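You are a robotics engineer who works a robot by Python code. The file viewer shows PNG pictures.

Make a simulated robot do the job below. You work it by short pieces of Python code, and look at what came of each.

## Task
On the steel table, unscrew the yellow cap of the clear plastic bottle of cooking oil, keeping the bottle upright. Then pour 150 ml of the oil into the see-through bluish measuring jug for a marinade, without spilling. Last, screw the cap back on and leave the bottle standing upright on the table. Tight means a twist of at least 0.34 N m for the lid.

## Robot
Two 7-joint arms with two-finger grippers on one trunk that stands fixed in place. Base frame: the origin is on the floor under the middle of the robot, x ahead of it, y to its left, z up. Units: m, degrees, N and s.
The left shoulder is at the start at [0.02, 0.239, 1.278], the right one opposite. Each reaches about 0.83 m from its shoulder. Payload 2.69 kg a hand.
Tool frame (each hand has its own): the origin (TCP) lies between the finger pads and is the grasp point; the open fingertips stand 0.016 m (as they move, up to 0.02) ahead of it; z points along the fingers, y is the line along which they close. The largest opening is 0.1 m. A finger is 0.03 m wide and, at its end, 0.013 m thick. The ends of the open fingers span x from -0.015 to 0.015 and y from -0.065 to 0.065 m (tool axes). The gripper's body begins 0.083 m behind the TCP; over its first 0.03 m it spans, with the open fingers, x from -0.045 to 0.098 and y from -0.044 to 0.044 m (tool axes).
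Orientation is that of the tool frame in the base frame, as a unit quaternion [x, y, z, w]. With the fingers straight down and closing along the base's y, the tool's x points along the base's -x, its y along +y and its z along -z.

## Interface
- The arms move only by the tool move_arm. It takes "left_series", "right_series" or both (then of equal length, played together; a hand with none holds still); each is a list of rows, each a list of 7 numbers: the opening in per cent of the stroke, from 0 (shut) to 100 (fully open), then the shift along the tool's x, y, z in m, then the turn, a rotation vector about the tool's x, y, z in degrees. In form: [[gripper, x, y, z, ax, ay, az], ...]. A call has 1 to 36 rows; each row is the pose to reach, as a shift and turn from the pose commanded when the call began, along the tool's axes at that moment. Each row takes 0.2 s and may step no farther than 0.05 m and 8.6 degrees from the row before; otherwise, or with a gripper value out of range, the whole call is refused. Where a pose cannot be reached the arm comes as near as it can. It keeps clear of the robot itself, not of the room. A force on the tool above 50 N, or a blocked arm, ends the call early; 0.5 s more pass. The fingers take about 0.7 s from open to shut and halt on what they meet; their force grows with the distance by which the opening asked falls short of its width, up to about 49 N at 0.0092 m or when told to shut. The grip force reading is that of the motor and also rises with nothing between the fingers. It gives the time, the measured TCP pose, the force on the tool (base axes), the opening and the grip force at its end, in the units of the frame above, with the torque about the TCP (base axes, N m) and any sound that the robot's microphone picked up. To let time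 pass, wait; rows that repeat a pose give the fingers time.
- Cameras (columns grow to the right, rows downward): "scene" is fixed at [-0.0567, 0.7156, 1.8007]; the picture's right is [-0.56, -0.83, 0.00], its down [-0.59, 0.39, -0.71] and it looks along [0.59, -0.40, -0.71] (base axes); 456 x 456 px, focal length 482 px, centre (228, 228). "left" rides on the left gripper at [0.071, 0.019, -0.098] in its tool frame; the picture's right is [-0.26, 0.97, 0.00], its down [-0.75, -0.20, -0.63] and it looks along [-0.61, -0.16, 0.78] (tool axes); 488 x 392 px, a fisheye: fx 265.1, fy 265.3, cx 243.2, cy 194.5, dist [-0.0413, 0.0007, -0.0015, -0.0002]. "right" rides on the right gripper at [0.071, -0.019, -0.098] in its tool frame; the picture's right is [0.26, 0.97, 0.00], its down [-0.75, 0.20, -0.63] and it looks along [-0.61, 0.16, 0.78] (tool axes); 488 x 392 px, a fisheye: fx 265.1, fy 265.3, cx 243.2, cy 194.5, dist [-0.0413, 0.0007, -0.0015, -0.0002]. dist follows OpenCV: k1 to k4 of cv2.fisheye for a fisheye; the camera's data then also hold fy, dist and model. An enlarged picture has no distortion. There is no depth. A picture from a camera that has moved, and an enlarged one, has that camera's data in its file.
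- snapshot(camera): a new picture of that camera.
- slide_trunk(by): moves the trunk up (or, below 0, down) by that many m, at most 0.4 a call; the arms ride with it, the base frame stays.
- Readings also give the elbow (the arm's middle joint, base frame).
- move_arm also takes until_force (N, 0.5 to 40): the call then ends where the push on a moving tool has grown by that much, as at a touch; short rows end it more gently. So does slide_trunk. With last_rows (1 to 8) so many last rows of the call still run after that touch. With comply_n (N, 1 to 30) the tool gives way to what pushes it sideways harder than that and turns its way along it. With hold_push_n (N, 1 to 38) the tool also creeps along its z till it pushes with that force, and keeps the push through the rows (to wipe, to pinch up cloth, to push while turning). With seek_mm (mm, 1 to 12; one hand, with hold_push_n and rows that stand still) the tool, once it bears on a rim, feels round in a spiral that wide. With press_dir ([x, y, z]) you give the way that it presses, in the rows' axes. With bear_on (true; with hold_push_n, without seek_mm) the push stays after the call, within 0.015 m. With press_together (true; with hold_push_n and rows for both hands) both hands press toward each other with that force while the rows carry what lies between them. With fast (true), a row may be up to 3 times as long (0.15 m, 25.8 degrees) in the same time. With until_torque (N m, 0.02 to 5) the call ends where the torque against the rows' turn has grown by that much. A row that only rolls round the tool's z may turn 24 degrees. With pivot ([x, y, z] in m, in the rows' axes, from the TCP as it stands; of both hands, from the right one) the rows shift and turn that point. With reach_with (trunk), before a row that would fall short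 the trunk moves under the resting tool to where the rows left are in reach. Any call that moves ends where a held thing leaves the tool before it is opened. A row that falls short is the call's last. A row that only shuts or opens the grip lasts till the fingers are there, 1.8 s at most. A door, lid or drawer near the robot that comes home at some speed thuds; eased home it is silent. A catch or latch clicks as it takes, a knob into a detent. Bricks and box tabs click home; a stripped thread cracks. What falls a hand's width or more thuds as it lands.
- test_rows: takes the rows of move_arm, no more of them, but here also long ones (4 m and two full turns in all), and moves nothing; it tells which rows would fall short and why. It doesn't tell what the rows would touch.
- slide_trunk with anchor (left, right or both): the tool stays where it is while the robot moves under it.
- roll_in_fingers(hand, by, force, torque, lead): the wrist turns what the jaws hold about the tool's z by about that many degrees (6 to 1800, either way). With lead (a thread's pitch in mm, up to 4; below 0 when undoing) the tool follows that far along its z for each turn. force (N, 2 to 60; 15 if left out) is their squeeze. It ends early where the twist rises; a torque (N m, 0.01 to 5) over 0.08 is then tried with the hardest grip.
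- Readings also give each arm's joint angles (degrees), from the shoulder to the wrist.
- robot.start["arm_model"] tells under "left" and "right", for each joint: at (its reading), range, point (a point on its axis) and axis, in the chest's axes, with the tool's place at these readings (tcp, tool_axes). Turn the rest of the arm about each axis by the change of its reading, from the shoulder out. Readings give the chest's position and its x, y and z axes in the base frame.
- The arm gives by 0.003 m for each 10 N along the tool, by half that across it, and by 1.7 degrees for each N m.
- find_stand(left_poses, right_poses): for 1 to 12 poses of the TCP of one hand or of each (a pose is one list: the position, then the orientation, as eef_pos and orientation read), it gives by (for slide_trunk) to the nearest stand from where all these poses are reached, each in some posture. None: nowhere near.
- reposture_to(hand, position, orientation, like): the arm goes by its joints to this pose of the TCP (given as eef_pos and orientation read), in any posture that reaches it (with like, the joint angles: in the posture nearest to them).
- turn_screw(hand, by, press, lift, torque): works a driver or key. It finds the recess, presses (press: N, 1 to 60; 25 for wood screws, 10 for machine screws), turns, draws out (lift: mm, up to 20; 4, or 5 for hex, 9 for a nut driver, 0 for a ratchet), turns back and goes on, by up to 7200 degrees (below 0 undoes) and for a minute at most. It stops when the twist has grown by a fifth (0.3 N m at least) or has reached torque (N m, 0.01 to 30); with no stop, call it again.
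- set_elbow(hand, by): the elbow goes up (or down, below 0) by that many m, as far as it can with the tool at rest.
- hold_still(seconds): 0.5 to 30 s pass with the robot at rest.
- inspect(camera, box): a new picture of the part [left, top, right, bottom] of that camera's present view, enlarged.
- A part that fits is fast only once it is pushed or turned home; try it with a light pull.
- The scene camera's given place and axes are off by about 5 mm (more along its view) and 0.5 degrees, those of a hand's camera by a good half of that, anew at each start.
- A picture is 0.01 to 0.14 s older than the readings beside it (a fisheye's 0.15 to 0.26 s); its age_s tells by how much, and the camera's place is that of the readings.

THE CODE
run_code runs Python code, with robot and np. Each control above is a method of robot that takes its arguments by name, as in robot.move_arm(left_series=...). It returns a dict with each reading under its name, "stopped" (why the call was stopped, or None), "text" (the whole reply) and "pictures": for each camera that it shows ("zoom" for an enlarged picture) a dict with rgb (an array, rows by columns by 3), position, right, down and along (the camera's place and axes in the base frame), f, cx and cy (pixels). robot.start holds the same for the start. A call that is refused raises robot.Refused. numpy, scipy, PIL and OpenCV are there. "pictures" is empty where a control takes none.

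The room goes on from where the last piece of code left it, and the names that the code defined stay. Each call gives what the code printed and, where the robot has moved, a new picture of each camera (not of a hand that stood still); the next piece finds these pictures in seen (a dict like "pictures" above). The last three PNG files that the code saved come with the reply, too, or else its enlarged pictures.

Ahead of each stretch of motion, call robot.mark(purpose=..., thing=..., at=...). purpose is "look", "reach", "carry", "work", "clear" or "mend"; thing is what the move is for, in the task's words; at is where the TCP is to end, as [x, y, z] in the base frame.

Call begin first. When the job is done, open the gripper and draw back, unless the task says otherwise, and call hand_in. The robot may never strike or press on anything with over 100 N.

Request:
begin()

```text
The code runs in /workdir/runs/start0.
time: 0.0
left_eef_pos: [0.3819, 0.4581, 1.3626]
left_orientation: [0.0, 1.0, -0.002, 0.0]
left_ft_force: [-0.3, 0.4, -0.2]
left_torque: [0.07, -0.02, 0.0]
left_grip_width: 0.1
left_grasp_force: 0.0
left_joint angles: [166.5, 3.3, -37.8, 84.7, 6.5, -82.0, -38.3]
left_elbow: [0.1202, 0.2768, 1.5862]
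right_eef_pos: [0.3577, 0.0706, 1.3708]
right_orientation: [0.0, 1.0, -0.001, 0.0]
right_ft_force: [-0.4, 0.6, -0.4]
right_torque: [-0.01, 0.01, -0.01]
right_grip_width: 0.1001
right_grasp_force: 0.1
right_joint angles: [159.9, -9.5, 52.0, 72.7, -11.0, -87.1, 52.5]
right_elbow: [0.1446, -0.1629, 1.5645]
trunk travel left (down, up): [-0.505, 0.185]
chest position: [0.0216, -0.0003, 1.2773]
chest axes: [[0.9999, 0.0001, -0.0172], [-0.0001, 1.0, -0.0001], [0.0172, 0.0001, 0.9999]]
at 0 s; pictures: scene, right, left
```

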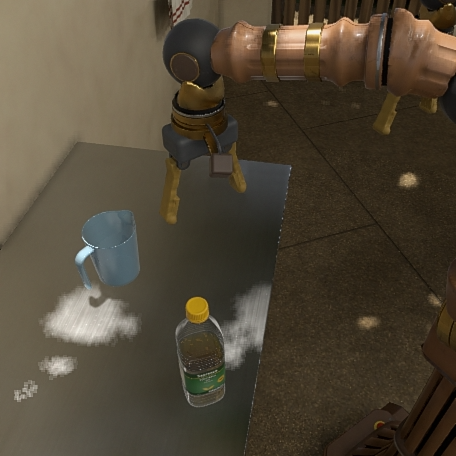

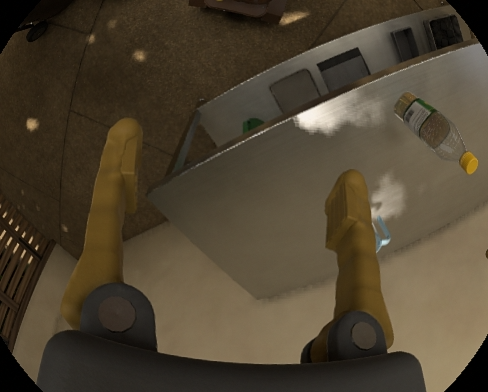

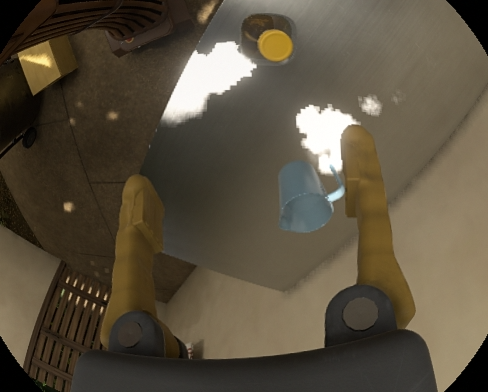

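```python
import pprint
s=robot.start
for k,v in s.items():
    if k not in('pictures',): pprint.pprint((k,v))
for c,p in s['pictures'].items():
    print(c,{k:v for k,v in p.items() if k!='rgb'})
z1=robot.inspect(camera='scene',box=[140,285,270,415])
z2=robot.inspect(camera='scene',box=[60,195,160,295])
z3=robot.inspect(camera='left',box=[255,140,365,250])
print({k:v for k,v in z3['pictures']['zoom'].items() if k!='rgb'})
```

```text
('stopped', None)
('text',
 'time: 0.0\n'
 'left_eef_pos: [0.3819, 0.4581, 1.3626]\n'
 'left_orientation: [0.0, 1.0, -0.002, 0.0]\n'
 'left_ft_force: [-0.3, 0.4, -0.2]\n'
 'left_torque: [0.07, -0.02, 0.0]\n'
 'left_grip_width: 0.1\n'
 'left_grasp_force: 0.0\n'
 'left_joint angles: [166.5, 3.3, -37.8, 84.7, 6.5, -82.0, -38.3]\n'
 'left_elbow: [0.1202, 0.2768, 1.5862]\n'
 'right_eef_pos: [0.3577, 0.0706, 1.3708]\n'
 'right_orientation: [0.0, 1.0, -0.001, 0.0]\n'
 'right_ft_force: [-0.4, 0.6, -0.4]\n'
 'right_torque: [-0.01, 0.01, -0.01]\n'
 'right_grip_width: 0.1001\n'
 'right_grasp_force: 0.1\n'
 'right_joint angles: [159.9, -9.5, 52.0, 72.7, -11.0, -87.1, 52.5]\n'
 'right_elbow: [0.1446, -0.1629, 1.5645]\n'
 'trunk travel left (down, up): [-0.505, 0.185]\n'
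 'chest position: [0.0216, -0.0003, 1.2773]\n'
 'chest axes: [[0.9999, 0.0001, -0.0172], [-0.0001, 1.0, -0.0001], [0.0172, '
 '0.0001, 0.9999]]')
('time', 0.0)
('left_eef_pos', [0.3819, 0.4581, 1.3626])
('left_orientation', [0.0, 1.0, -0.002, 0.0])
('left_ft_force', [-0.3, 0.4, -0.2])
('left_torque', [0.07, -0.02, 0.0])
('left_grip_width', 0.1)
('left_grasp_force', 0.0)
('left_joint angles', [166.5, 3.3, -37.8, 84.7, 6.5, -82.0, -38.3])
('left_elbow', [0.1202, 0.2768, 1.5862])
('right_eef_pos', [0.3577, 0.0706, 1.3708])
('right_orientation', [0.0, 1.0, -0.001, 0.0])
('right_ft_force', [-0.4, 0.6, -0.4])
('right_torque', [-0.01, 0.01, -0.01])
('right_grip_width', 0.1001)
('right_grasp_force', 0.1)
('right_joint angles', [159.9, -9.5, 52.0, 72.7, -11.0, -87.1, 52.5])
('right_elbow', [0.1446, -0.1629, 1.5645])
('trunk travel left (down, up)', [-0.505, 0.185])
('chest position', [0.0216, -0.0003, 1.2773])
('chest axes',
 [[0.9999, 0.0001, -0.0172], [-0.0001, 1.0, -0.0001], [0.0172, 0.0001, 0.9999]])
('arm_model',
 {'left': {'at': [166.46, 3.3, -37.75, 84.67, 6.49, -81.96, -38.35],
           'axis': [[0.0, -1.0, -0.0001],
                    [-0.9761, 0.0, 0.2174],
                    [-0.2171, -0.0574, -0.9745],
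                    [-0.6075, 0.7893, 0.0888],
                    [-0.7809, -0.614, 0.1148],
                    [0.62, -0.7842, 0.0236],
                    [-0.0344, 0.0029, 0.9994]],
           'point': [[-0.002, 0.1697, 0.0004],
                     [-0.002, 0.2387, 0.0004],
                     [0.019, 0.2443, 0.0947],
                     [0.0906, 0.2753, 0.3085],
                     [0.1693, 0.3338, 0.3268],
                     [0.3273, 0.4581, 0.3036],
                     [0.3292, 0.4579, 0.2486]],
           'range': [[-66.0, 170.0],
                     [-23.0, 147.0],
                     [-147.0, 147.0],
                     [2.0, 144.0],
                     [-164.0, 164.0],
                     [-115.0, 115.0],
                     [-172.0, 172.0]],
           'slides': [False, False, False, False, False, False, False],
           'tcp': [0.3344, 0.4575, 0.0987],
           'tool_axes': [[-0.9994, -0.0001, -0.0344],
                         [0.0, 1.0, -0.0029],
                         [0.0344, -0.0029, -0.9994]]},
  'right': {'at': [159.94, -9.52, 52.05, 72.7, -10.98, -87.07, 52.45],
            'axis': [[0.0, -1.0, -0.0001],
                     [0.9451, 0.0, -0.3268],
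                     [0.3223, 0.1654, 0.9321],
                     [-0.7785, 0.6065, 0.1616],
                     [0.6101, 0.7917, -0.0323],
                     [0.7923, -0.6094, 0.0293],
                     [0.0346, -0.003, -0.9994]],
            'point': [[-0.002, -0.1699, 0.0004],
                      [-0.002, -0.2389, 0.0004],
                      [0.0292, -0.2229, 0.0906],
                      [0.1179, -0.1626, 0.2913],
                      [0.1803, -0.0894, 0.3174],
                      [0.3038, 0.0708, 0.3109],
                      [0.3057, 0.0707, 0.2559]],
            'range': [[-66.0, 170.0],
                      [-23.0, 147.0],
                      [-147.0, 147.0],
                      [2.0, 144.0],
                      [-164.0, 164.0],
                      [-115.0, 115.0],
                      [-172.0, 172.0]],
            'slides': [False, False, False, False, False, False, False],
            'tcp': [0.3109, 0.0702, 0.106],
            'tool_axes': [[-0.9994, 0.0, -0.0346],
                          [0.0001, 1.0, -0.003],
                          [0.0346, -0.003, -0.9994]]}})
scene {'position': array([-0.0567,  0.7156,  1.8007]), 'right': array([-0.5583, -0.8296,  0.    ]), 'down': array([-0.5858,  0.3942, -0.7081]), 'along': array([ 0.5875, -0.3954, -0.7061]), 'f': 481.5, 'cx': 228.0, 'cy': 228.0, 'age_s': 0.03}
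right {'position': array([0.2854, 0.0512, 1.4715]), 'right': array([-0.2589,  0.9659, -0.0027]), 'down': array([0.7497, 0.2027, 0.6301]), 'along': array([ 0.6092,  0.161 , -0.7766]), 'f': 265.1, 'cx': 243.2, 'cy': 194.5, 'fy': 265.3, 'dist': array([-0.0413,  0.0007, -0.0015, -0.0002]), 'model': 'fisheye', 'age_s': 0.175}
left {'position': array([0.3102, 0.477 , 1.462 ]), 'right': array([ 0.2576,  0.9662, -0.0025]), 'down': array([ 0.7503, -0.1984,  0.6306]), 'along': array([ 0.6088, -0.1643, -0.7761]), 'f': 265.1, 'cx': 243.2, 'cy': 194.5, 'fy': 265.3, 'dist': array([-0.0413,  0.0007, -0.0015, -0.0002]), 'model': 'fisheye', 'age_s': 0.212}
{'position': array([0.3102, 0.477 , 1.462 ]), 'right': array([ 0.2576,  0.9662, -0.0025]), 'down': array([ 0.7503, -0.1984,  0.6306]), 'along': array([ 0.6088, -0.1643, -0.7761]), 'f': 1050.2, 'cx': -46.9, 'cy': 241.6, 'age_s': 0.212}
at 0 s; pictures: 002_zoom.png, 003_zoom.png, 004_zoom.png
```

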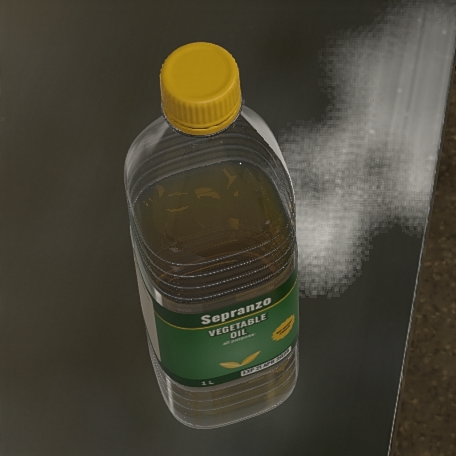

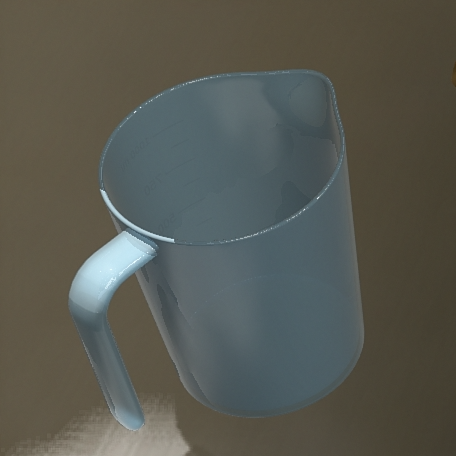

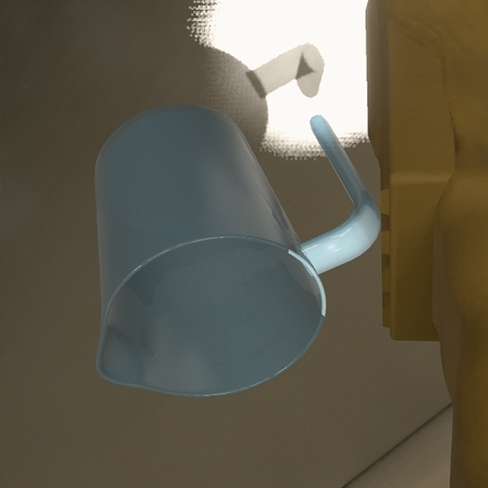

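```python
z4=robot.inspect(camera='left',box=[230,0,310,80])
z5=robot.inspect(camera='right',box=[385,80,488,183])
z6=robot.inspect(camera='scene',box=[165,285,225,345])
for z in (z1,z2,z4,z5,z6): print({k:v for k,v in z['pictures']['zoom'].items() if k!='rgb'})
```

```text
{'position': array([-0.0567,  0.7156,  1.8007]), 'right': array([-0.5583, -0.8296,  0.    ]), 'down': array([-0.5858,  0.3942, -0.7081]), 'along': array([ 0.5875, -0.3954, -0.7061]), 'f': 1689.0, 'cx': 308.7, 'cy': -199.9, 'age_s': 0.03}
{'position': array([-0.0567,  0.7156,  1.8007]), 'right': array([-0.5583, -0.8296,  0.    ]), 'down': array([-0.5858,  0.3942, -0.7081]), 'along': array([ 0.5875, -0.3954, -0.7061]), 'f': 2195.7, 'cx': 766.1, 'cy': 150.5, 'age_s': 0.03}
{'position': array([0.3102, 0.477 , 1.462 ]), 'right': array([ 0.2576,  0.9662, -0.0025]), 'down': array([ 0.7503, -0.1984,  0.6306]), 'along': array([ 0.6088, -0.1643, -0.7761]), 'f': 974.3, 'cx': 113.0, 'cy': 941.0, 'age_s': 0.212}
{'position': array([0.2854, 0.0512, 1.4715]), 'right': array([-0.2589,  0.9659, -0.0027]), 'down': array([0.7497, 0.2027, 0.6301]), 'along': array([ 0.6092,  0.161 , -0.7766]), 'f': 460.2, 'cx': -277.2, 'cy': 433.9, 'age_s': 0.175}
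{'position': array([-0.0567,  0.7156,  1.8007]), 'right': array([-0.5583, -0.8296,  0.    ]), 'down': array([-0.5858,  0.3942, -0.7081]), 'along': array([ 0.5875, -0.3954, -0.7061]), 'f': 3659.5, 'cx': 478.8, 'cy': -433.2, 'age_s': 0.03}
at 0 s; pictures: 005_zoom.png, 006_zoom.png, 007_zoom.png
```

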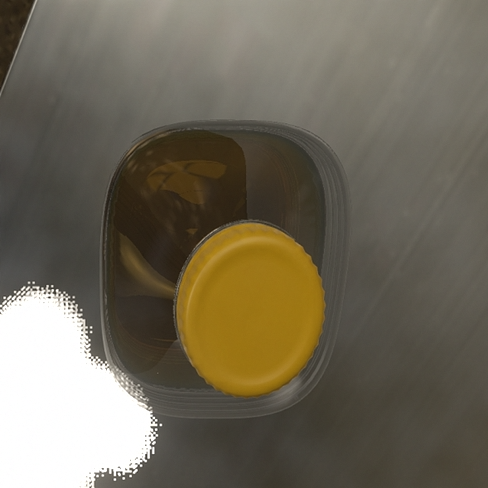

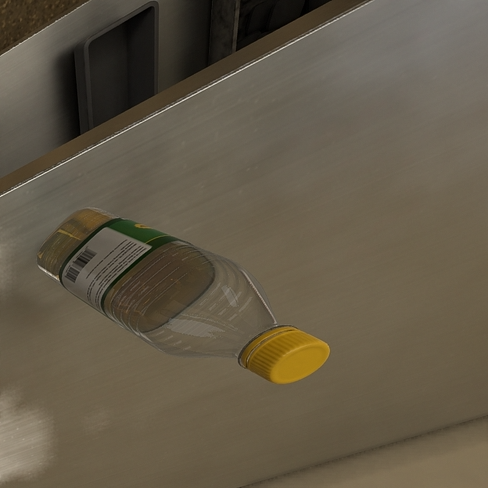

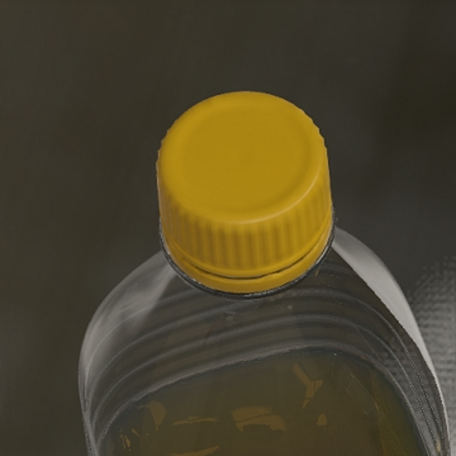

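```python
import cv2
from PIL import Image, ImageDraw
from scipy.spatial.transform import Rotation as Rot, Slerp
from scipy.optimize import least_squares
def Z(z): return z['pictures']['zoom'] if 'pictures' in z else z
def ray(p,u,v):
    if p.get('model')=='fisheye':
        K=np.array([[p['f'],0,p['cx']],[0,p['fy'],p['cy']],[0,0,1.]])
        xy=cv2.fisheye.undistortPoints(np.array([[[u,v]]],float),K,np.array(p['dist'],float))[0,0]
    else: xy=[(u-p['cx'])/p['f'],(v-p['cy'])/p['f']]
    d=np.array(p['right'])*xy[0]+np.array(p['down'])*xy[1]+np.array(p['along'])
    return np.array(p['position']),d/np.linalg.norm(d)
def proj(p,X):
    X=np.atleast_2d(X)-np.array(p['position'])
    c=np.stack([X@p['right'],X@p['down'],X@p['along']],1)
    if p.get('model')=='fisheye':
        r=np.hypot(c[:,0],c[:,1]); th=np.arctan2(r,c[:,2]); k=p['dist']
        td=th*(1+k[0]*th**2+k[1]*th**4+k[2]*th**6+k[3]*th**8)
        return np.stack([p['cx']+p['f']*td*c[:,0]/r,p['cy']+p['fy']*td*c[:,1]/r],1)
    return np.stack([p['cx']+p['f']*c[:,0]/c[:,2],p['cy']+p['f']*c[:,1]/c[:,2]],1)
def tri(*obs):
    A=np.zeros((3,3));b=np.zeros(3);rs=[]
    for p,u,v in obs:
        o,d=ray(p,u,v);M=np.eye(3)-np.outer(d,d);A+=M;b+=M@o;rs.append((o,M))
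    X=np.linalg.solve(A,b)
    return X,[np.linalg.norm(M@(X-o)) for o,M in rs]
def onz(p,u,v,z):
    o,d=ray(p,u,v); return o+d*(z-o[2])/d[2]
np.set_printoptions(precision=4,suppress=True,linewidth=150)
S=s['pictures']
print('cap top',tri((Z(z6),241,155),(Z(z4),256,317),(Z(z5),301,363)))
print('cap top',tri((Z(z6),241,155),(Z(z4),256,317)))
print('cap top',tri((Z(z4),256,317),(Z(z5),301,363)))
print('spout',tri((Z(z2),326,76),(Z(z3),99,372)))
print('handle tip',tri((Z(z2),131,424),(Z(z3),317,120)))
print('table corner',tri((S['scene'],291,166),(S['right'],148,194)))
print('table corner far',tri((S['scene'],79,142),(S['right'],257,298),(S['left'],283,291)))
for c in S: Image.fromarray(S[c]['rgb']).resize((S[c]['rgb'].shape[1]*2,S[c]['rgb'].shape[0]*2),Image.LANCZOS).save(f'{c}2.png')
```

```text
cap top (array([0.3463, 0.5032, 1.1766]), [np.float64(0.0007063036937809413), np.float64(0.004130334863697486), np.float64(0.004222207315133831)])
cap top (array([0.3508, 0.5023, 1.1706]), [np.float64(0.0006450156939926709), np.float64(0.0006450156939927184)])
cap top (array([0.3461, 0.5023, 1.1774]), [np.float64(0.004133305401321839), np.float64(0.004133305401321882)])
spout (array([0.7509, 0.4442, 1.0399]), [np.float64(0.003659709408839501), np.float64(0.0036597094088396077)])
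handle tip (array([0.6947, 0.5986, 0.9223]), [np.float64(0.003020709540488219), np.float64(0.0030207095404882344)])
table corner (array([ 0.81  , -0.1003,  0.8956]), [np.float64(0.0011506173266094704), np.float64(0.0011506173266093937)])
table corner far (array([1.3018, 0.3862, 0.8944]), [np.float64(0.0037373530410668657), np.float64(0.0013276921075327378), np.float64(0.004902684754321096)])
at 0 s; pictures: scene2.png, right2.png, left2.png
```

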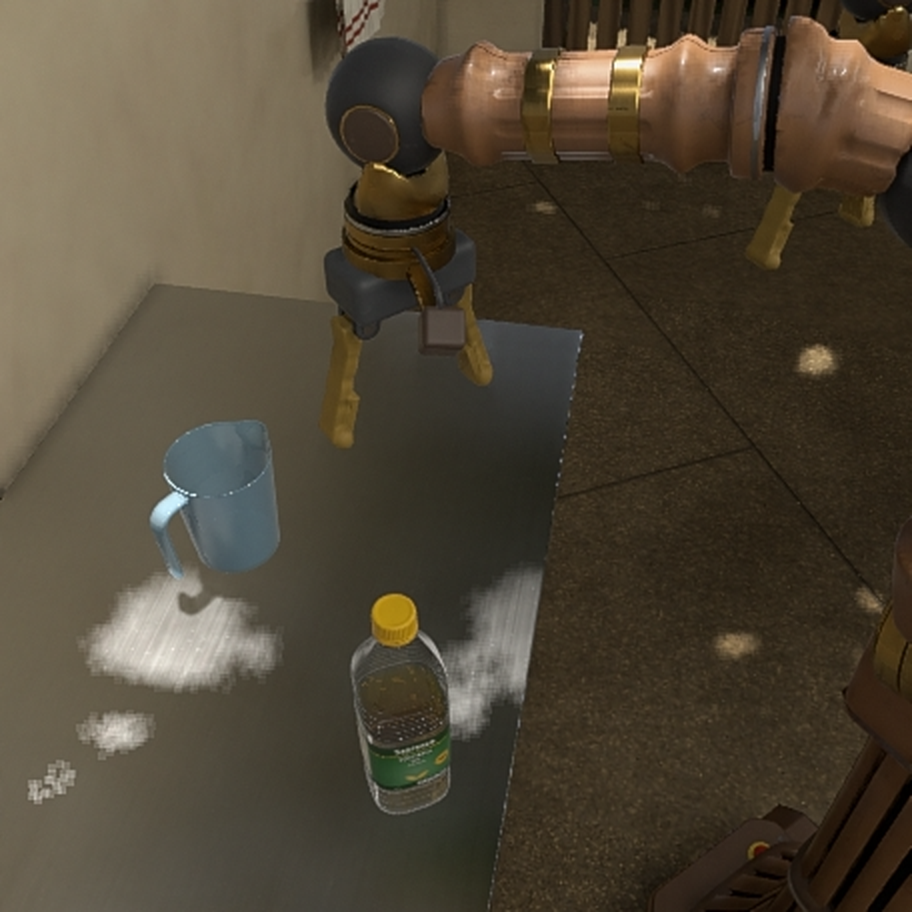

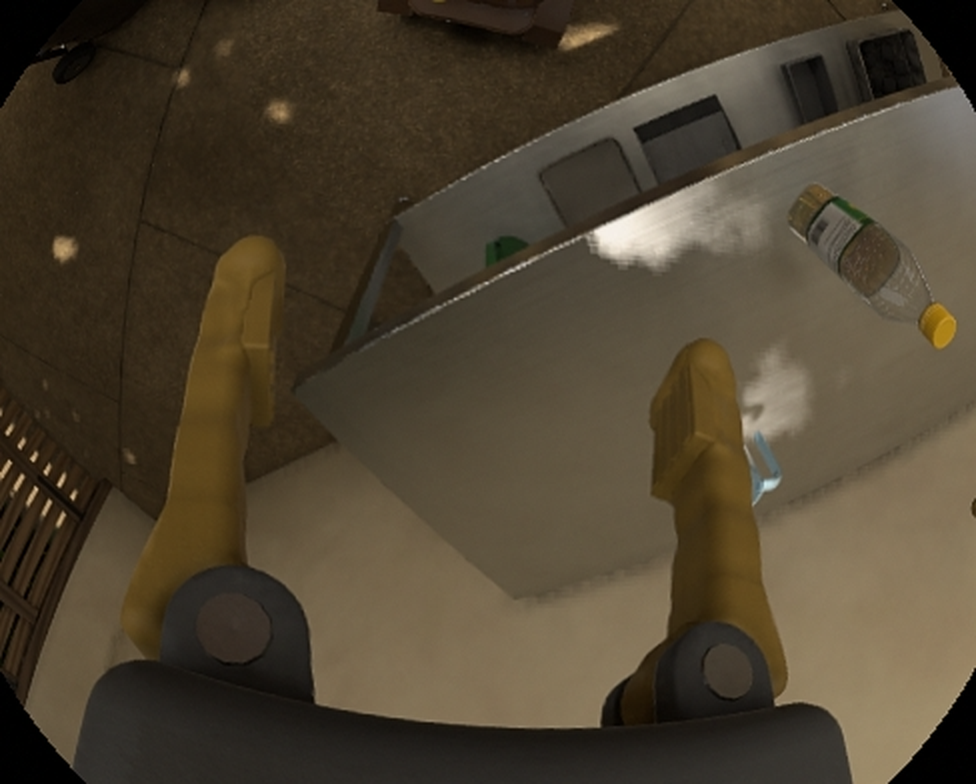

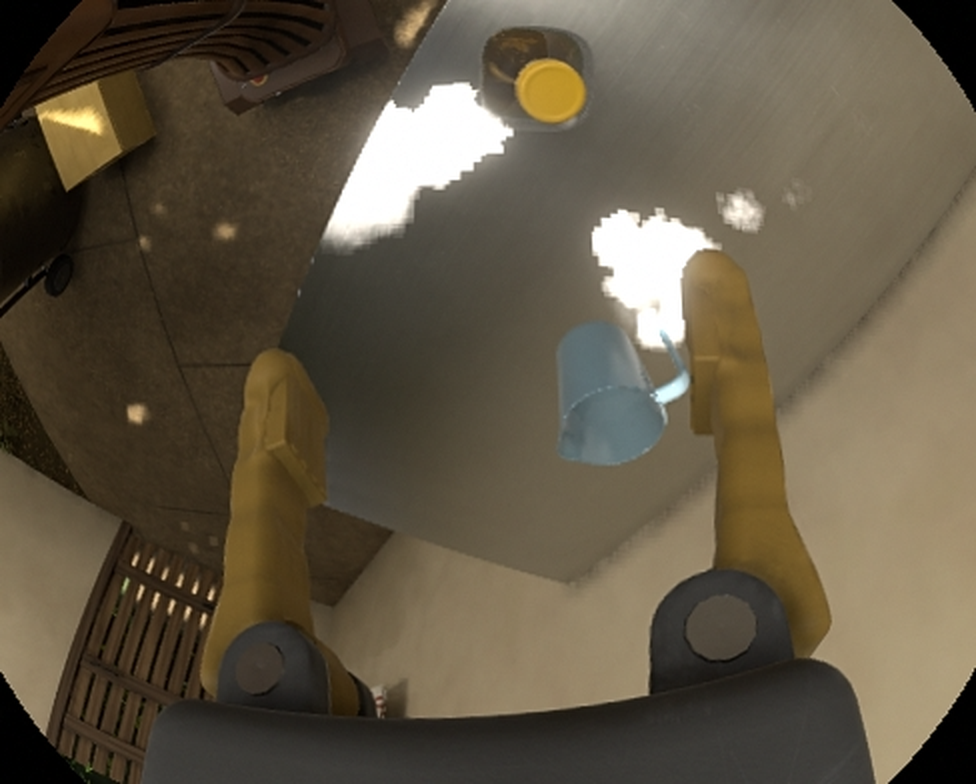

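```python
zt=0.896
print('edge',onz(S['scene'],291,166,zt),onz(S['scene'],245,455,zt))
def up(z,name,k=2,pts=None,gain=1.0):
    p=Z(z); a=np.clip(p['rgb'].astype(float)*gain,0,255).astype(np.uint8); im=Image.fromarray(a); im=im.resize((im.width*k,im.height*k),Image.LANCZOS)
    d=ImageDraw.Draw(im)
    if pts is not None:
        for u,v in proj(p,pts): d.ellipse([u*k-1,v*k-1,u*k+1,v*k+1],fill=(255,0,0))
    im.save(name)
rim2=[(100,180),(104,150),(125,118),(160,93),(200,78),(342,165),(328,192),(295,220),(250,238),(210,244),(170,240),(130,226),(108,205)]
rim3=[(110,298),(130,272),(165,249),(215,236),(260,238),(295,252),(318,277),(326,305),(318,335),(295,361),(260,383),(210,395)]
def circ_res(q,sets):
    r=[]
    for p,pts in sets:
        for u,v in pts:
            X=onz(p,u,v,q[2]); r.append(np.hypot(X[0]-q[0],X[1]-q[1])-q[3])
    return r
f=least_squares(circ_res,[.72,.5,1.04,.055],args=([(Z(z2),rim2),(Z(z3),rim3)],));print(f.x,np.abs(f.fun).max())
for st in ([(Z(z2),rim2)],[(Z(z3),rim3)]):
    g=least_squares(lambda q:circ_res([q[0],q[1],f.x[2],q[2]],st),[.72,.5,.055]);print(g.x,np.abs(g.fun).max())
b2=[(182,384),(205,406),(250,417),(300,408),(340,384),(362,350)]
b3=[(97,160),(112,135),(145,112),(185,105),(220,112),(236,125)]
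for st in ([(Z(z2),b2)],[(Z(z3),b3)]):
    g=least_squares(lambda q:circ_res([q[0],q[1],zt+.003,q[2]],st),[.72,.5,.055]);print('base',g.x,np.abs(g.fun).max())
up(z1,'a.png',gain=1.6);up(z4,'b.png',gain=1.6);up(z5,'c.png',gain=1.6)
```

```text
edge [ 0.8112 -0.1005  0.896 ] [0.197  0.5078 0.896 ]
[0.7236 0.5121 1.0429 0.0597] 0.005912481706081732
[0.7189 0.5124 0.0594] 0.0008587079713043913
[0.7292 0.5113 0.0602] 0.0005969620111616614
base [0.7214 0.5121 0.0505] 0.00030557668522062514
base [0.7311 0.5119 0.0507] 0.000535962938091758
at 0 s; pictures: a.png, b.png, c.png
```

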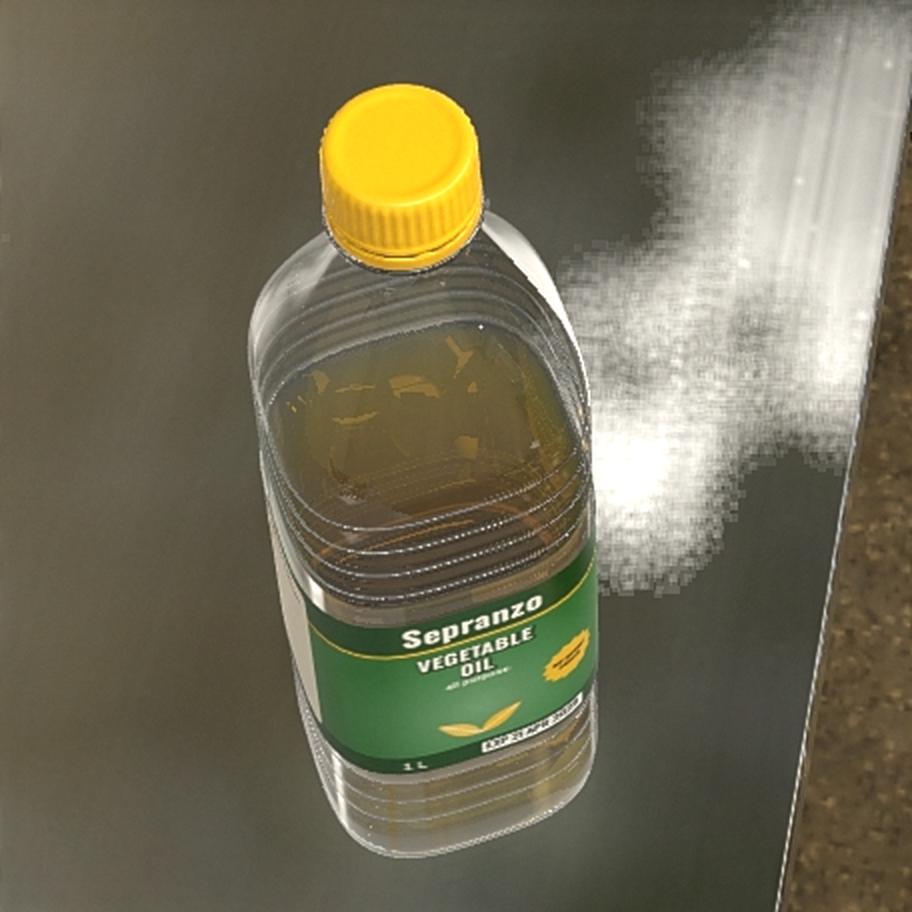

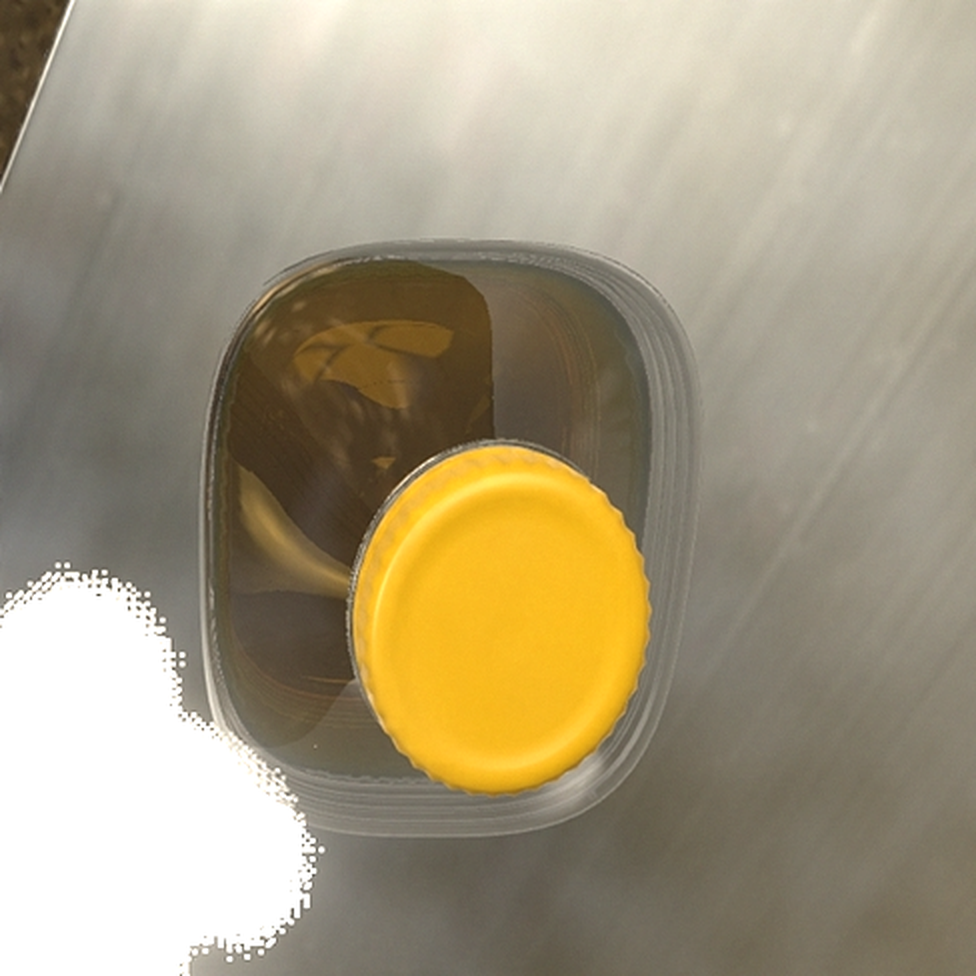

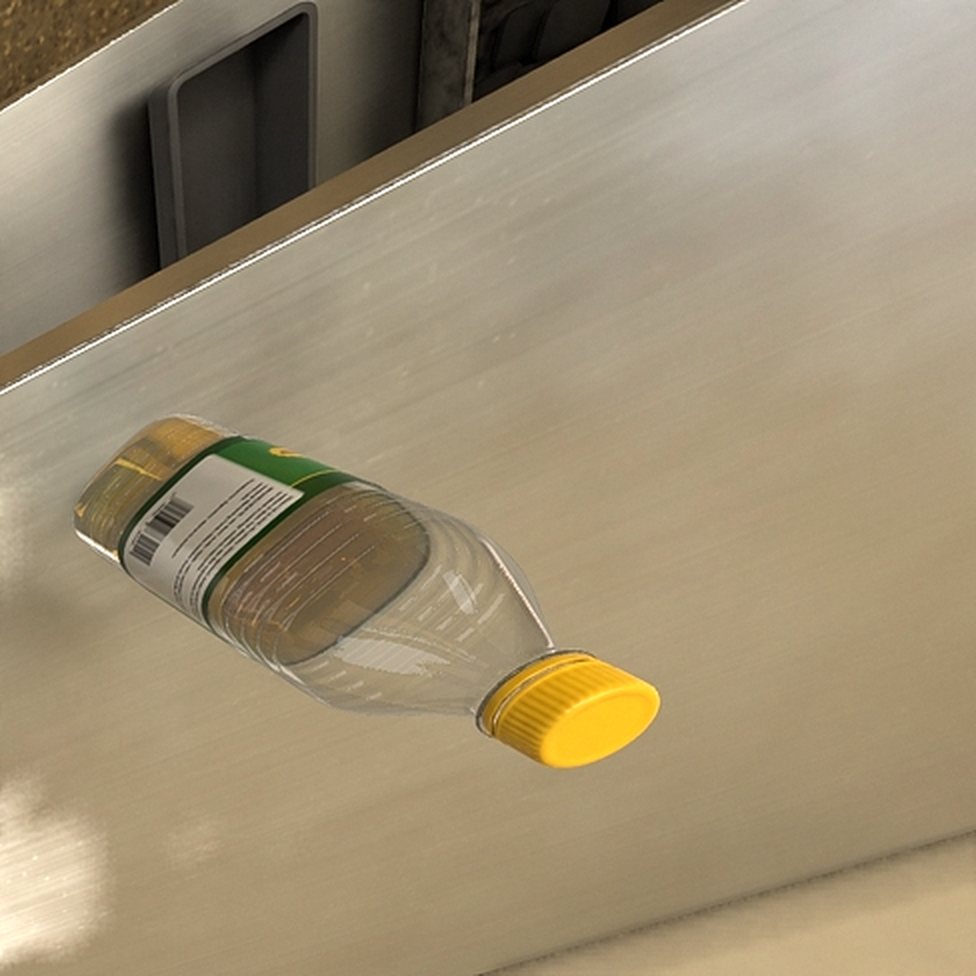

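```python
def rect(p,C,e1,e2,half,n=800,gain=1.5,grid=0.01):
    p=Z(p);t=np.linspace(-half,half,n);U,V=np.meshgrid(t,t)
    X=np.array(C)+U.reshape(-1,1)*np.array(e1)+V.reshape(-1,1)*np.array(e2)
    uv=proj(p,X).astype(np.float32)-0.5*0
    im=cv2.remap(p['rgb'],uv[:,0].reshape(n,n),uv[:,1].reshape(n,n),cv2.INTER_CUBIC)
    im=np.clip(im.astype(float)*gain,0,255).astype(np.uint8)
    if grid:
        for g in np.arange(-int(half/grid),int(half/grid)+1):
            k=int(round((g*grid+half)/(2*half)*(n-1)));k=min(k,n-1)
            col=(255,0,0) if g==0 else (0,255,255)
            im[k,::6]=col; im[::6,k]=col
    return im
Image.fromarray(rect(z4,[.347,.503,1.09],[0,-1,0],[-1,0,0],.06)).save('a.png')
out=[(440,239),(540,243),(620,265),(675,315),(702,400),(697,520),(680,660),(650,745),(600,808),(520,835),(420,836),(330,828),(215,730),(198,600),(200,460),(222,345),(270,282),(350,250)]
oil=[(430,258),(520,263),(590,285),(632,335),(652,430),(646,520),(400,782),(330,775),(270,755),(230,700),(214,600),(214,470),(228,370),(270,300),(340,265)]
def sup_res(q,p,pts,z):
    r=[]
    for u,v in pts:
        X=onz(p,u/2,v/2,z)[:2]-q[:2];c,s_=np.cos(q[2]),np.sin(q[2]);a=c*X[0]+s_*X[1];b=-s_*X[0]+c*X[1]
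        r.append(((abs(a)/q[3])**q[5]+(abs(b)/q[4])**q[5])**(1/q[5])-1)
    return np.array(r)*.04
for zz in (1.04,1.06,1.08):
    g=least_squares(sup_res,[.347,.503,-.2,.038,.038,4],args=(Z(z4),oil,zz));print(zz,g.x,np.degrees(g.x[2]),np.abs(g.fun).max())
oil1=[(268,410),(290,375),(350,345),(430,325),(490,322),(530,345),(565,395),(585,440)]
base=[(345,835),(375,853),(420,856),(480,846),(540,824),(580,800),(596,765)]
for u,v in base: print(onz(Z(z1),u/2,v/2,zt+.005))
print('label');
for u,v in [(345,652),(380,655),(440,644),(500,625),(560,598)]: print(onz(Z(z1),u/2,v/2,1.0))
```

```text
1.04 [ 0.3514  0.5023 -0.2725  0.0384  0.0385  3.2266] -15.613338957366286 0.0002878182946008323
1.06 [ 0.3494  0.5011 -0.2725  0.0366  0.0366  3.2266] -15.61334048449542 0.0002878185087027285
1.08 [ 0.3475  0.4999 -0.2725  0.0348  0.0348  3.2266] -15.613340265190164 0.00028781841838333656
[0.3334 0.5437 0.901 ]
[0.3244 0.5394 0.901 ]
[0.3167 0.5296 0.901 ]
[0.3099 0.5144 0.901 ]
[0.306  0.4973 0.901 ]
[0.3056 0.4843 0.901 ]
[0.3116 0.4749 0.901 ]
label
[0.3323 0.5378 1.    ]
[0.3266 0.5308 1.    ]
[0.3206 0.5165 1.    ]
[0.3165 0.5009 1.    ]
[0.3142 0.4839 1.    ]
at 0 s; pictures: a.png
```

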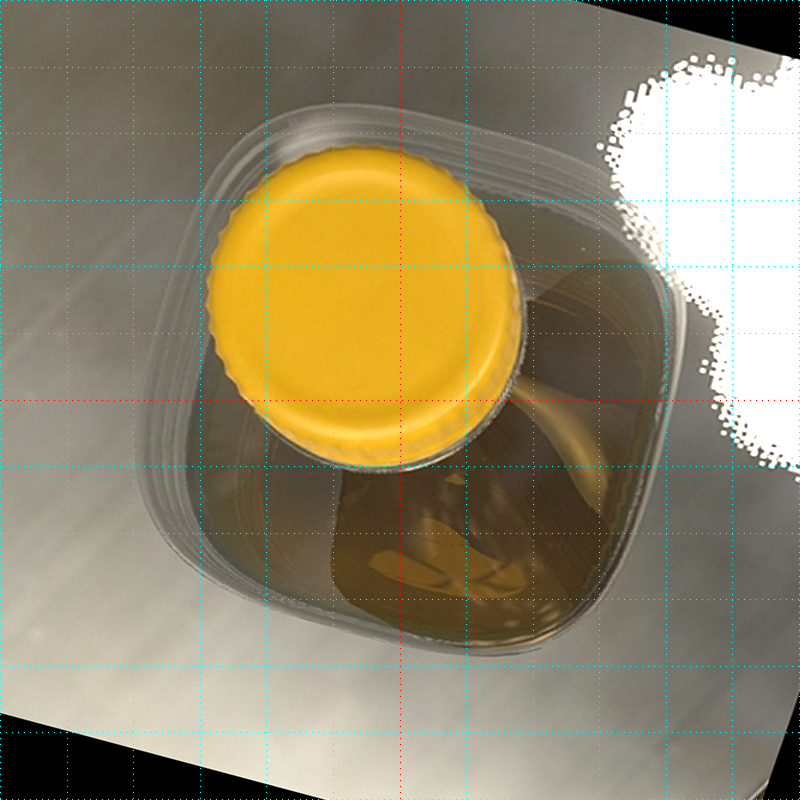

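```python
def Rz(d): return Rot.from_euler('z',d,degrees=True)
def Rx(d): return Rot.from_euler('x',d,degrees=True)
def Ry(d): return Rot.from_euler('y',d,degrees=True)
DOWN=Rot.from_quat([0,1,0,0])
def side(phi,roll=0): return Rz(phi)*Rx(-roll)*Ry(90)   # camera under; roll>0 tips the bottle to the left
print(side(0).as_matrix(), side(0,80).apply([-1,0,0]))
def P(p,R): return list(map(float,p))+list(map(float,R.as_quat()))
def fs(l=None,r=None):
    kw={}
    if l: kw['left_poses']=l
    if r: kw['right_poses']=r
    return robot.find_stand(**kw)['text']
print('grasp',fs([P([.348,.502,1.02],side(-15.6))]))
print('right on table',fs(None,[P([.52,.26,1.165],DOWN)]))
print('right holds on table',fs([P([.348,.502,1.165],DOWN)],[P([.348,.502,1.02],side(74.4))]))
for xy in ([.42,.16],[.45,.12],[.40,.2],[.4,.12]):
  for ph in (-15.6,-35):
    print(xy,ph,fs([P(xy+[1.05],side(ph))],[P(xy+[1.195],DOWN),P(xy+[1.25],DOWN)]))
for ph in (-15,0,15):
    d=Rz(ph).apply([0,1,0])
    print('pour',ph,fs([P(np.array([.727,.512,1.05])-.17*d,side(ph,r)) for r in (0,40,70,85)]))
zj=robot.inspect(camera='scene',box=[75,208,151,284])
a=Z(zj)['rgb'].astype(float).mean(2); b=a-cv2.GaussianBlur(a,(0,0),5)
Image.fromarray(np.clip(128+b*18,0,255).astype(np.uint8)).resize((912,912),Image.LANCZOS).save('a.png')
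zk=robot.inspect(camera='left',box=[272,158,348,234])
a=Z(zk)['rgb'].astype(float).mean(2); b=a-cv2.GaussianBlur(a,(0,0),5)
Image.fromarray(np.clip(128+b*18,0,255).astype(np.uint8)[::-1,::-1]).resize((976,976),Image.LANCZOS).save('b.png')
```

```text
[[ 0.  0.  1.]
 [ 0.  1.  0.]
 [-1.  0.  0.]] [-0.      0.9848  0.1736]
grasp by: 0.0
right on table by: None
right holds on table by: None
[0.42, 0.16] -15.6 by: None
[0.42, 0.16] -35 by: None
[0.45, 0.12] -15.6 by: None
[0.45, 0.12] -35 by: None
[0.4, 0.2] -15.6 by: None
[0.4, 0.2] -35 by: None
[0.4, 0.12] -15.6 by: None
[0.4, 0.12] -35 by: None
pour -15 by: -0.2
pour 0 by: -0.2
pour 15 by: -0.2
at 0 s; pictures: scene, a.png, b.png
```

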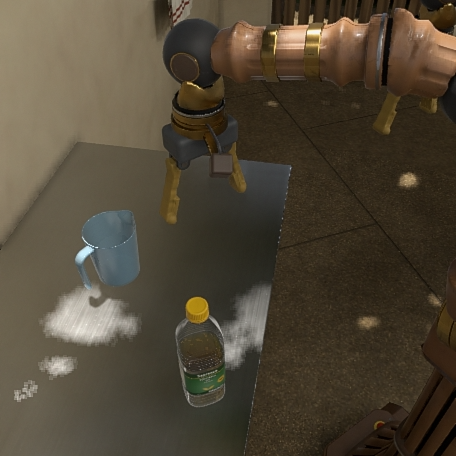

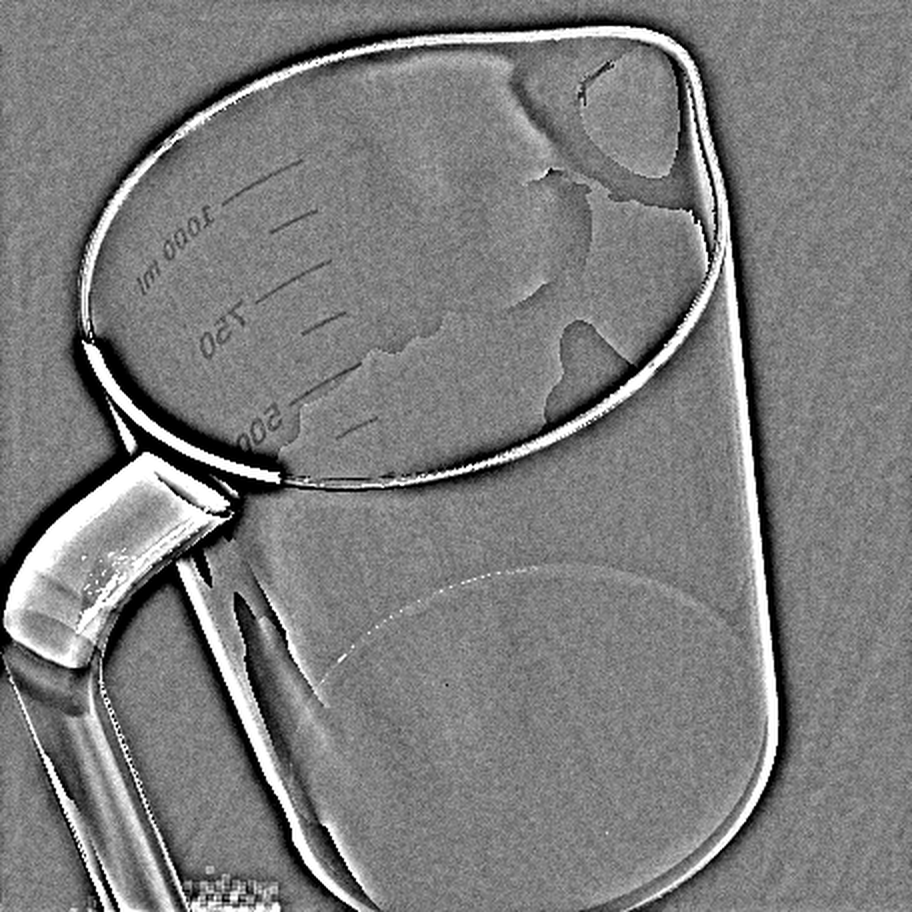

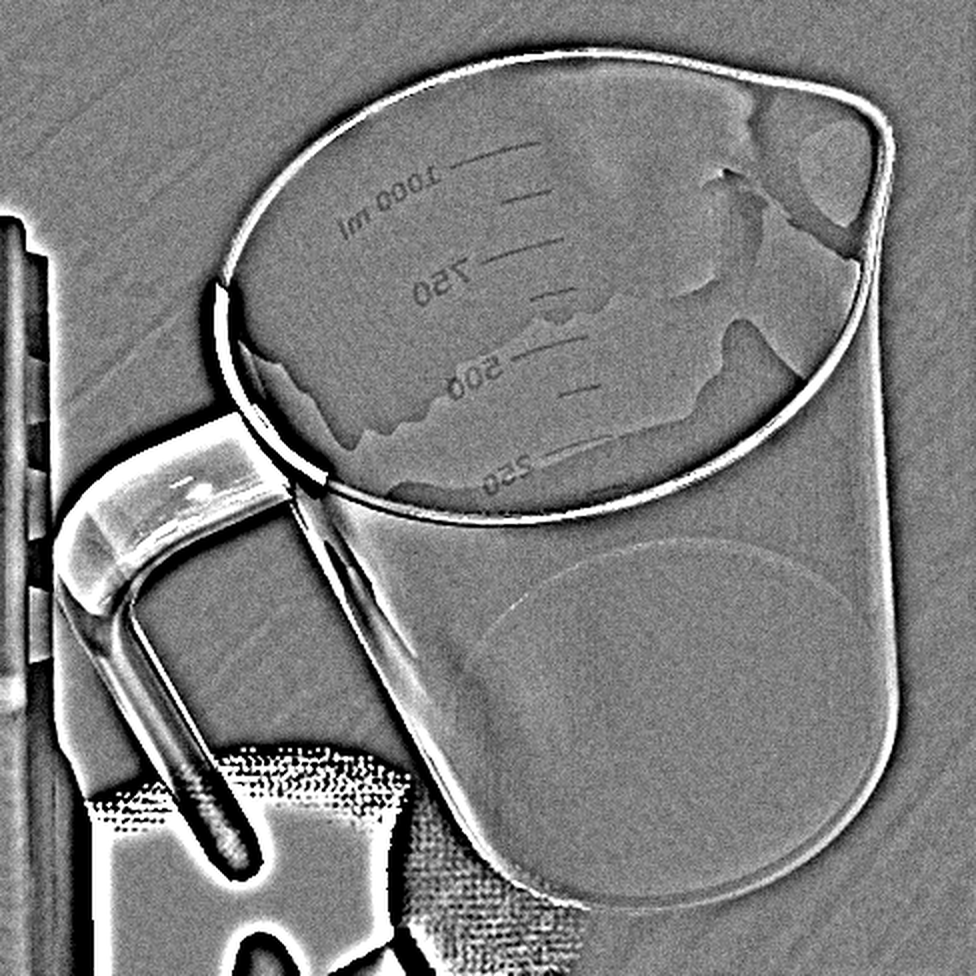

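```python
AM=s['arm_model']
def fk0(h,q):
    m=AM[h];R=np.eye(3);t=np.zeros(3);pts=[]
    for a,p,q0,qi in zip(m['axis'],m['point'],m['at'],q):
        a=np.array(a);a=a/np.linalg.norm(a);p=np.array(p)
        pts.append(R@p+t)
        Ri=cv2.Rodrigues(a*np.radians(qi-q0))[0]
        t=R@(p-Ri@p)+t;R=R@Ri
    return R@np.array(m['tcp'])+t,R@np.array(m['tool_axes']).T,np.array(pts)
RC=Ry(np.degrees(.0344)).as_matrix()
TC=np.array(s['left_eef_pos'])-RC@np.array(AM['left']['tcp']);print(TC,np.array(s['right_eef_pos'])-RC@np.array(AM['right']['tcp']))
def fk(h,q,dz=0):
    p,R,pts=fk0(h,q);o=TC+[0,0,dz]
    return RC@p+o,RC@R,pts@RC.T+o
print(fk('left',AM['left']['at']))
def ik(h,p,R,q0,dz=0,w=2e-5):
    rg=np.array(AM[h]['range']);Rm=R.as_matrix()
    def res(q):
        a,b,_=fk(h,q,dz)
        return np.r_[a-p,0.2*cv2.Rodrigues(Rm.T@b)[0].ravel(),w*(q-q0)]
    f=least_squares(res,np.clip(q0,rg[:,0]+2.1,rg[:,1]-2.1),bounds=(rg[:,0]+2,rg[:,1]-2),max_nfev=60)
    return f.x,np.linalg.norm(f.fun[:6])
rng=np.random.default_rng(0)
def sols(h,p,R,dz=0,n=14):
    rg=np.array(AM[h]['range']);o=[]
    for i in range(n):
        q,e=ik(h,np.array(p),R,rng.uniform(rg[:,0],rg[:,1]),dz,5e-6)
        if e<.002:o.append(q)
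    return o
for name,R in (('-15.6 under',side(-15.6)),('74 under',side(74.4))):
    print(name)
    for q in sols('left',[.348,.502,1.02],R): print(np.round(q),fk('left',q)[2][3])
for xy in ([.42,.16],[.45,.12],[.40,.2],[.4,.12],[.45,.05]):
    print(xy,'L',[fs([P(xy+[1.05],side(ph))]) for ph in (-15,-35,-55,-75)],'R',fs(None,[P(xy+[1.195],DOWN),P(xy+[1.25],DOWN)]))
```

```text
[0.0443 0.0006 1.2755] [0.0433 0.0004 1.2756]
(array([0.3819, 0.4581, 1.3626]), array([[-1.    , -0.0001,  0.    ],
       [-0.0001,  1.    , -0.0029],
       [-0.    , -0.0029, -1.    ]]), array([[0.0423, 0.1703, 1.2759],
       [0.0423, 0.2393, 1.2759],
       [0.0665, 0.2449, 1.3694],
       [0.1455, 0.2759, 1.5807],
       [0.2247, 0.3344, 1.5962],
       [0.3819, 0.4587, 1.5676],
       [0.3819, 0.4585, 1.5126]]))
-15.6 under
[  26.   -1.  -88.  106. -111. -113.  -77.] [0.1789 0.2616 0.9832]
[  56.  100.   63.  106. -109.   61.    1.] [0.0088 0.5613 1.2833]
[   7.   99.  105.  106. -102.   69.   -1.] [0.0473 0.5621 1.3007]
[  80.  104.   45.  106. -115.   54.    4.] [-0.0187  0.5571  1.2666]
[   6.   99.  106.  106. -102.   69.   -1.] [0.0484 0.5621 1.3011]
[128.  68. -34. 106. -88.  89.  -3.] [0.1394 0.5452 1.3186]
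[160.  78. -54. 106. -98.  75.  -2.] [0.0733 0.5599 1.3089]
[  89.  107.   39.  106. -119.   51.    7.] [-0.0334  0.5535  1.2558]
74 under
[103.  27.   5. 119.  52. 110.   8.] [0.3319 0.3809 1.3065]
[ 93. -21. -29. 119.  79.  62.  29.] [0.3498 0.1388 1.2624]
[103.  20.   1. 119.  57. 104.  12.] [0.3442 0.351  1.311 ]
[0.42, 0.16] L ['by: 0.0', 'by: 0.0', 'by: 0.0', 'by: 0.0'] R by: None
[0.45, 0.12] L ['by: 0.0', 'by: 0.0', 'by: 0.0', 'by: 0.0'] R by: None
[0.4, 0.2] L ['by: 0.0', 'by: 0.0', 'by: 0.0', 'by: 0.0'] R by: None
[0.4, 0.12] L ['by: 0.0', 'by: 0.0', 'by: 0.0', 'by: 0.0'] R by: None
[0.45, 0.05] L ['by: 0.0', 'by: 0.0', 'by: 0.0', 'by: 0.0'] R by: 0.0
at 0 s; pictures: scene
```

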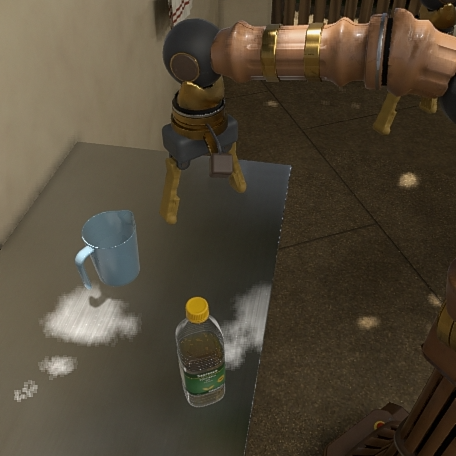

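```python
CMD={h:(np.array(s[h+'_eef_pos']),Rot.from_quat(s[h+'_orientation'])) for h in('left','right')}
def rel(h,p,R,g,base=None):
    p0,R0=base or CMD[h]
    return [float(g)]+list(map(float,R0.inv().apply(np.array(p)-p0)))+list(map(float,(R0.inv()*R).as_rotvec(degrees=True)))
for xy in ([.42,.16],[.45,.12],[.4,.12],[.45,.08],[.45,.05],[.5,.05],[.4,.07]):
    q,e=ik('right',np.array(xy+[1.195]),DOWN,np.array(AM['right']['at']))
    print(xy,np.round(q),round(e,4),robot.test_rows(right_series=[rel('right',xy+[1.25],DOWN,60),rel('right',xy+[1.195],DOWN,60)])['text'])
for ph in(-15.6,74.4):
    R=side(ph);B=np.array([.348,.502,1.02])
    print(ph,robot.test_rows(left_series=[rel('left',B-R.apply([0,0,.1])+[0,0,.15],R,100),rel('left',B-R.apply([0,0,.08]),R,100),rel('left',B,R,100)]))
```

```text
[0.42, 0.16] [130. -21.  59.  62. -35. -76.  65.] 0.0 every row is in reach
[0.45, 0.12] [136. -21.  45.  64. -20. -71.  53.] 0.0 every row is in reach
[0.4, 0.12] [143. -18.  50.  77. -20. -66.  58.] 0.0 every row is in reach
[0.45, 0.08] [140. -16.  43.  74. -19. -67.  50.] 0.0 every row is in reach
[0.45, 0.05] [142. -12.  41.  80. -19. -64.  48.] 0.0 every row is in reach
[0.5, 0.05] [134. -14.  39.  65. -21. -71.  44.] 0.0 every row is in reach
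[0.4, 0.07] [148. -14.  45.  88. -16. -60.  53.] 0.0 every row is in reach
-15.6 {'stopped': None, 'text': 'left hand would fall short: row 2, 3 (row 2: joint 1, 7 at its end (1 is at the shoulder); short by 0.133 m and 0.0 degrees; another posture of the arm reaches the last pose; with reach_with the robot looks for a place from which the rows are in reach)', 'left hand would fall short': 'row 2, 3 (row 2: joint 1, 7 at its end (1 is at the shoulder); short by 0.133 m and 0.0 degrees; another posture of the arm reaches the last pose; with reach_with the robot looks for a place from which the rows are in reach)', 'pictures': {}}
74.4 {'stopped': None, 'text': "left hand would fall short: row 1, 2, 3 (row 1: the arm would meet the robot's body; short by 0.122 m and 65.0 degrees; another posture of the arm reaches the last pose; with reach_with the robot looks for a place from which the rows are in reach)", 'left hand would fall short': "row 1, 2, 3 (row 1: the arm would meet the robot's body; short by 0.122 m and 65.0 degrees; another posture of the arm reaches the last pose; with reach_with the robot looks for a place from which the rows are in reach)", 'pictures': {}}
at 0 s; pictures: scene
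```

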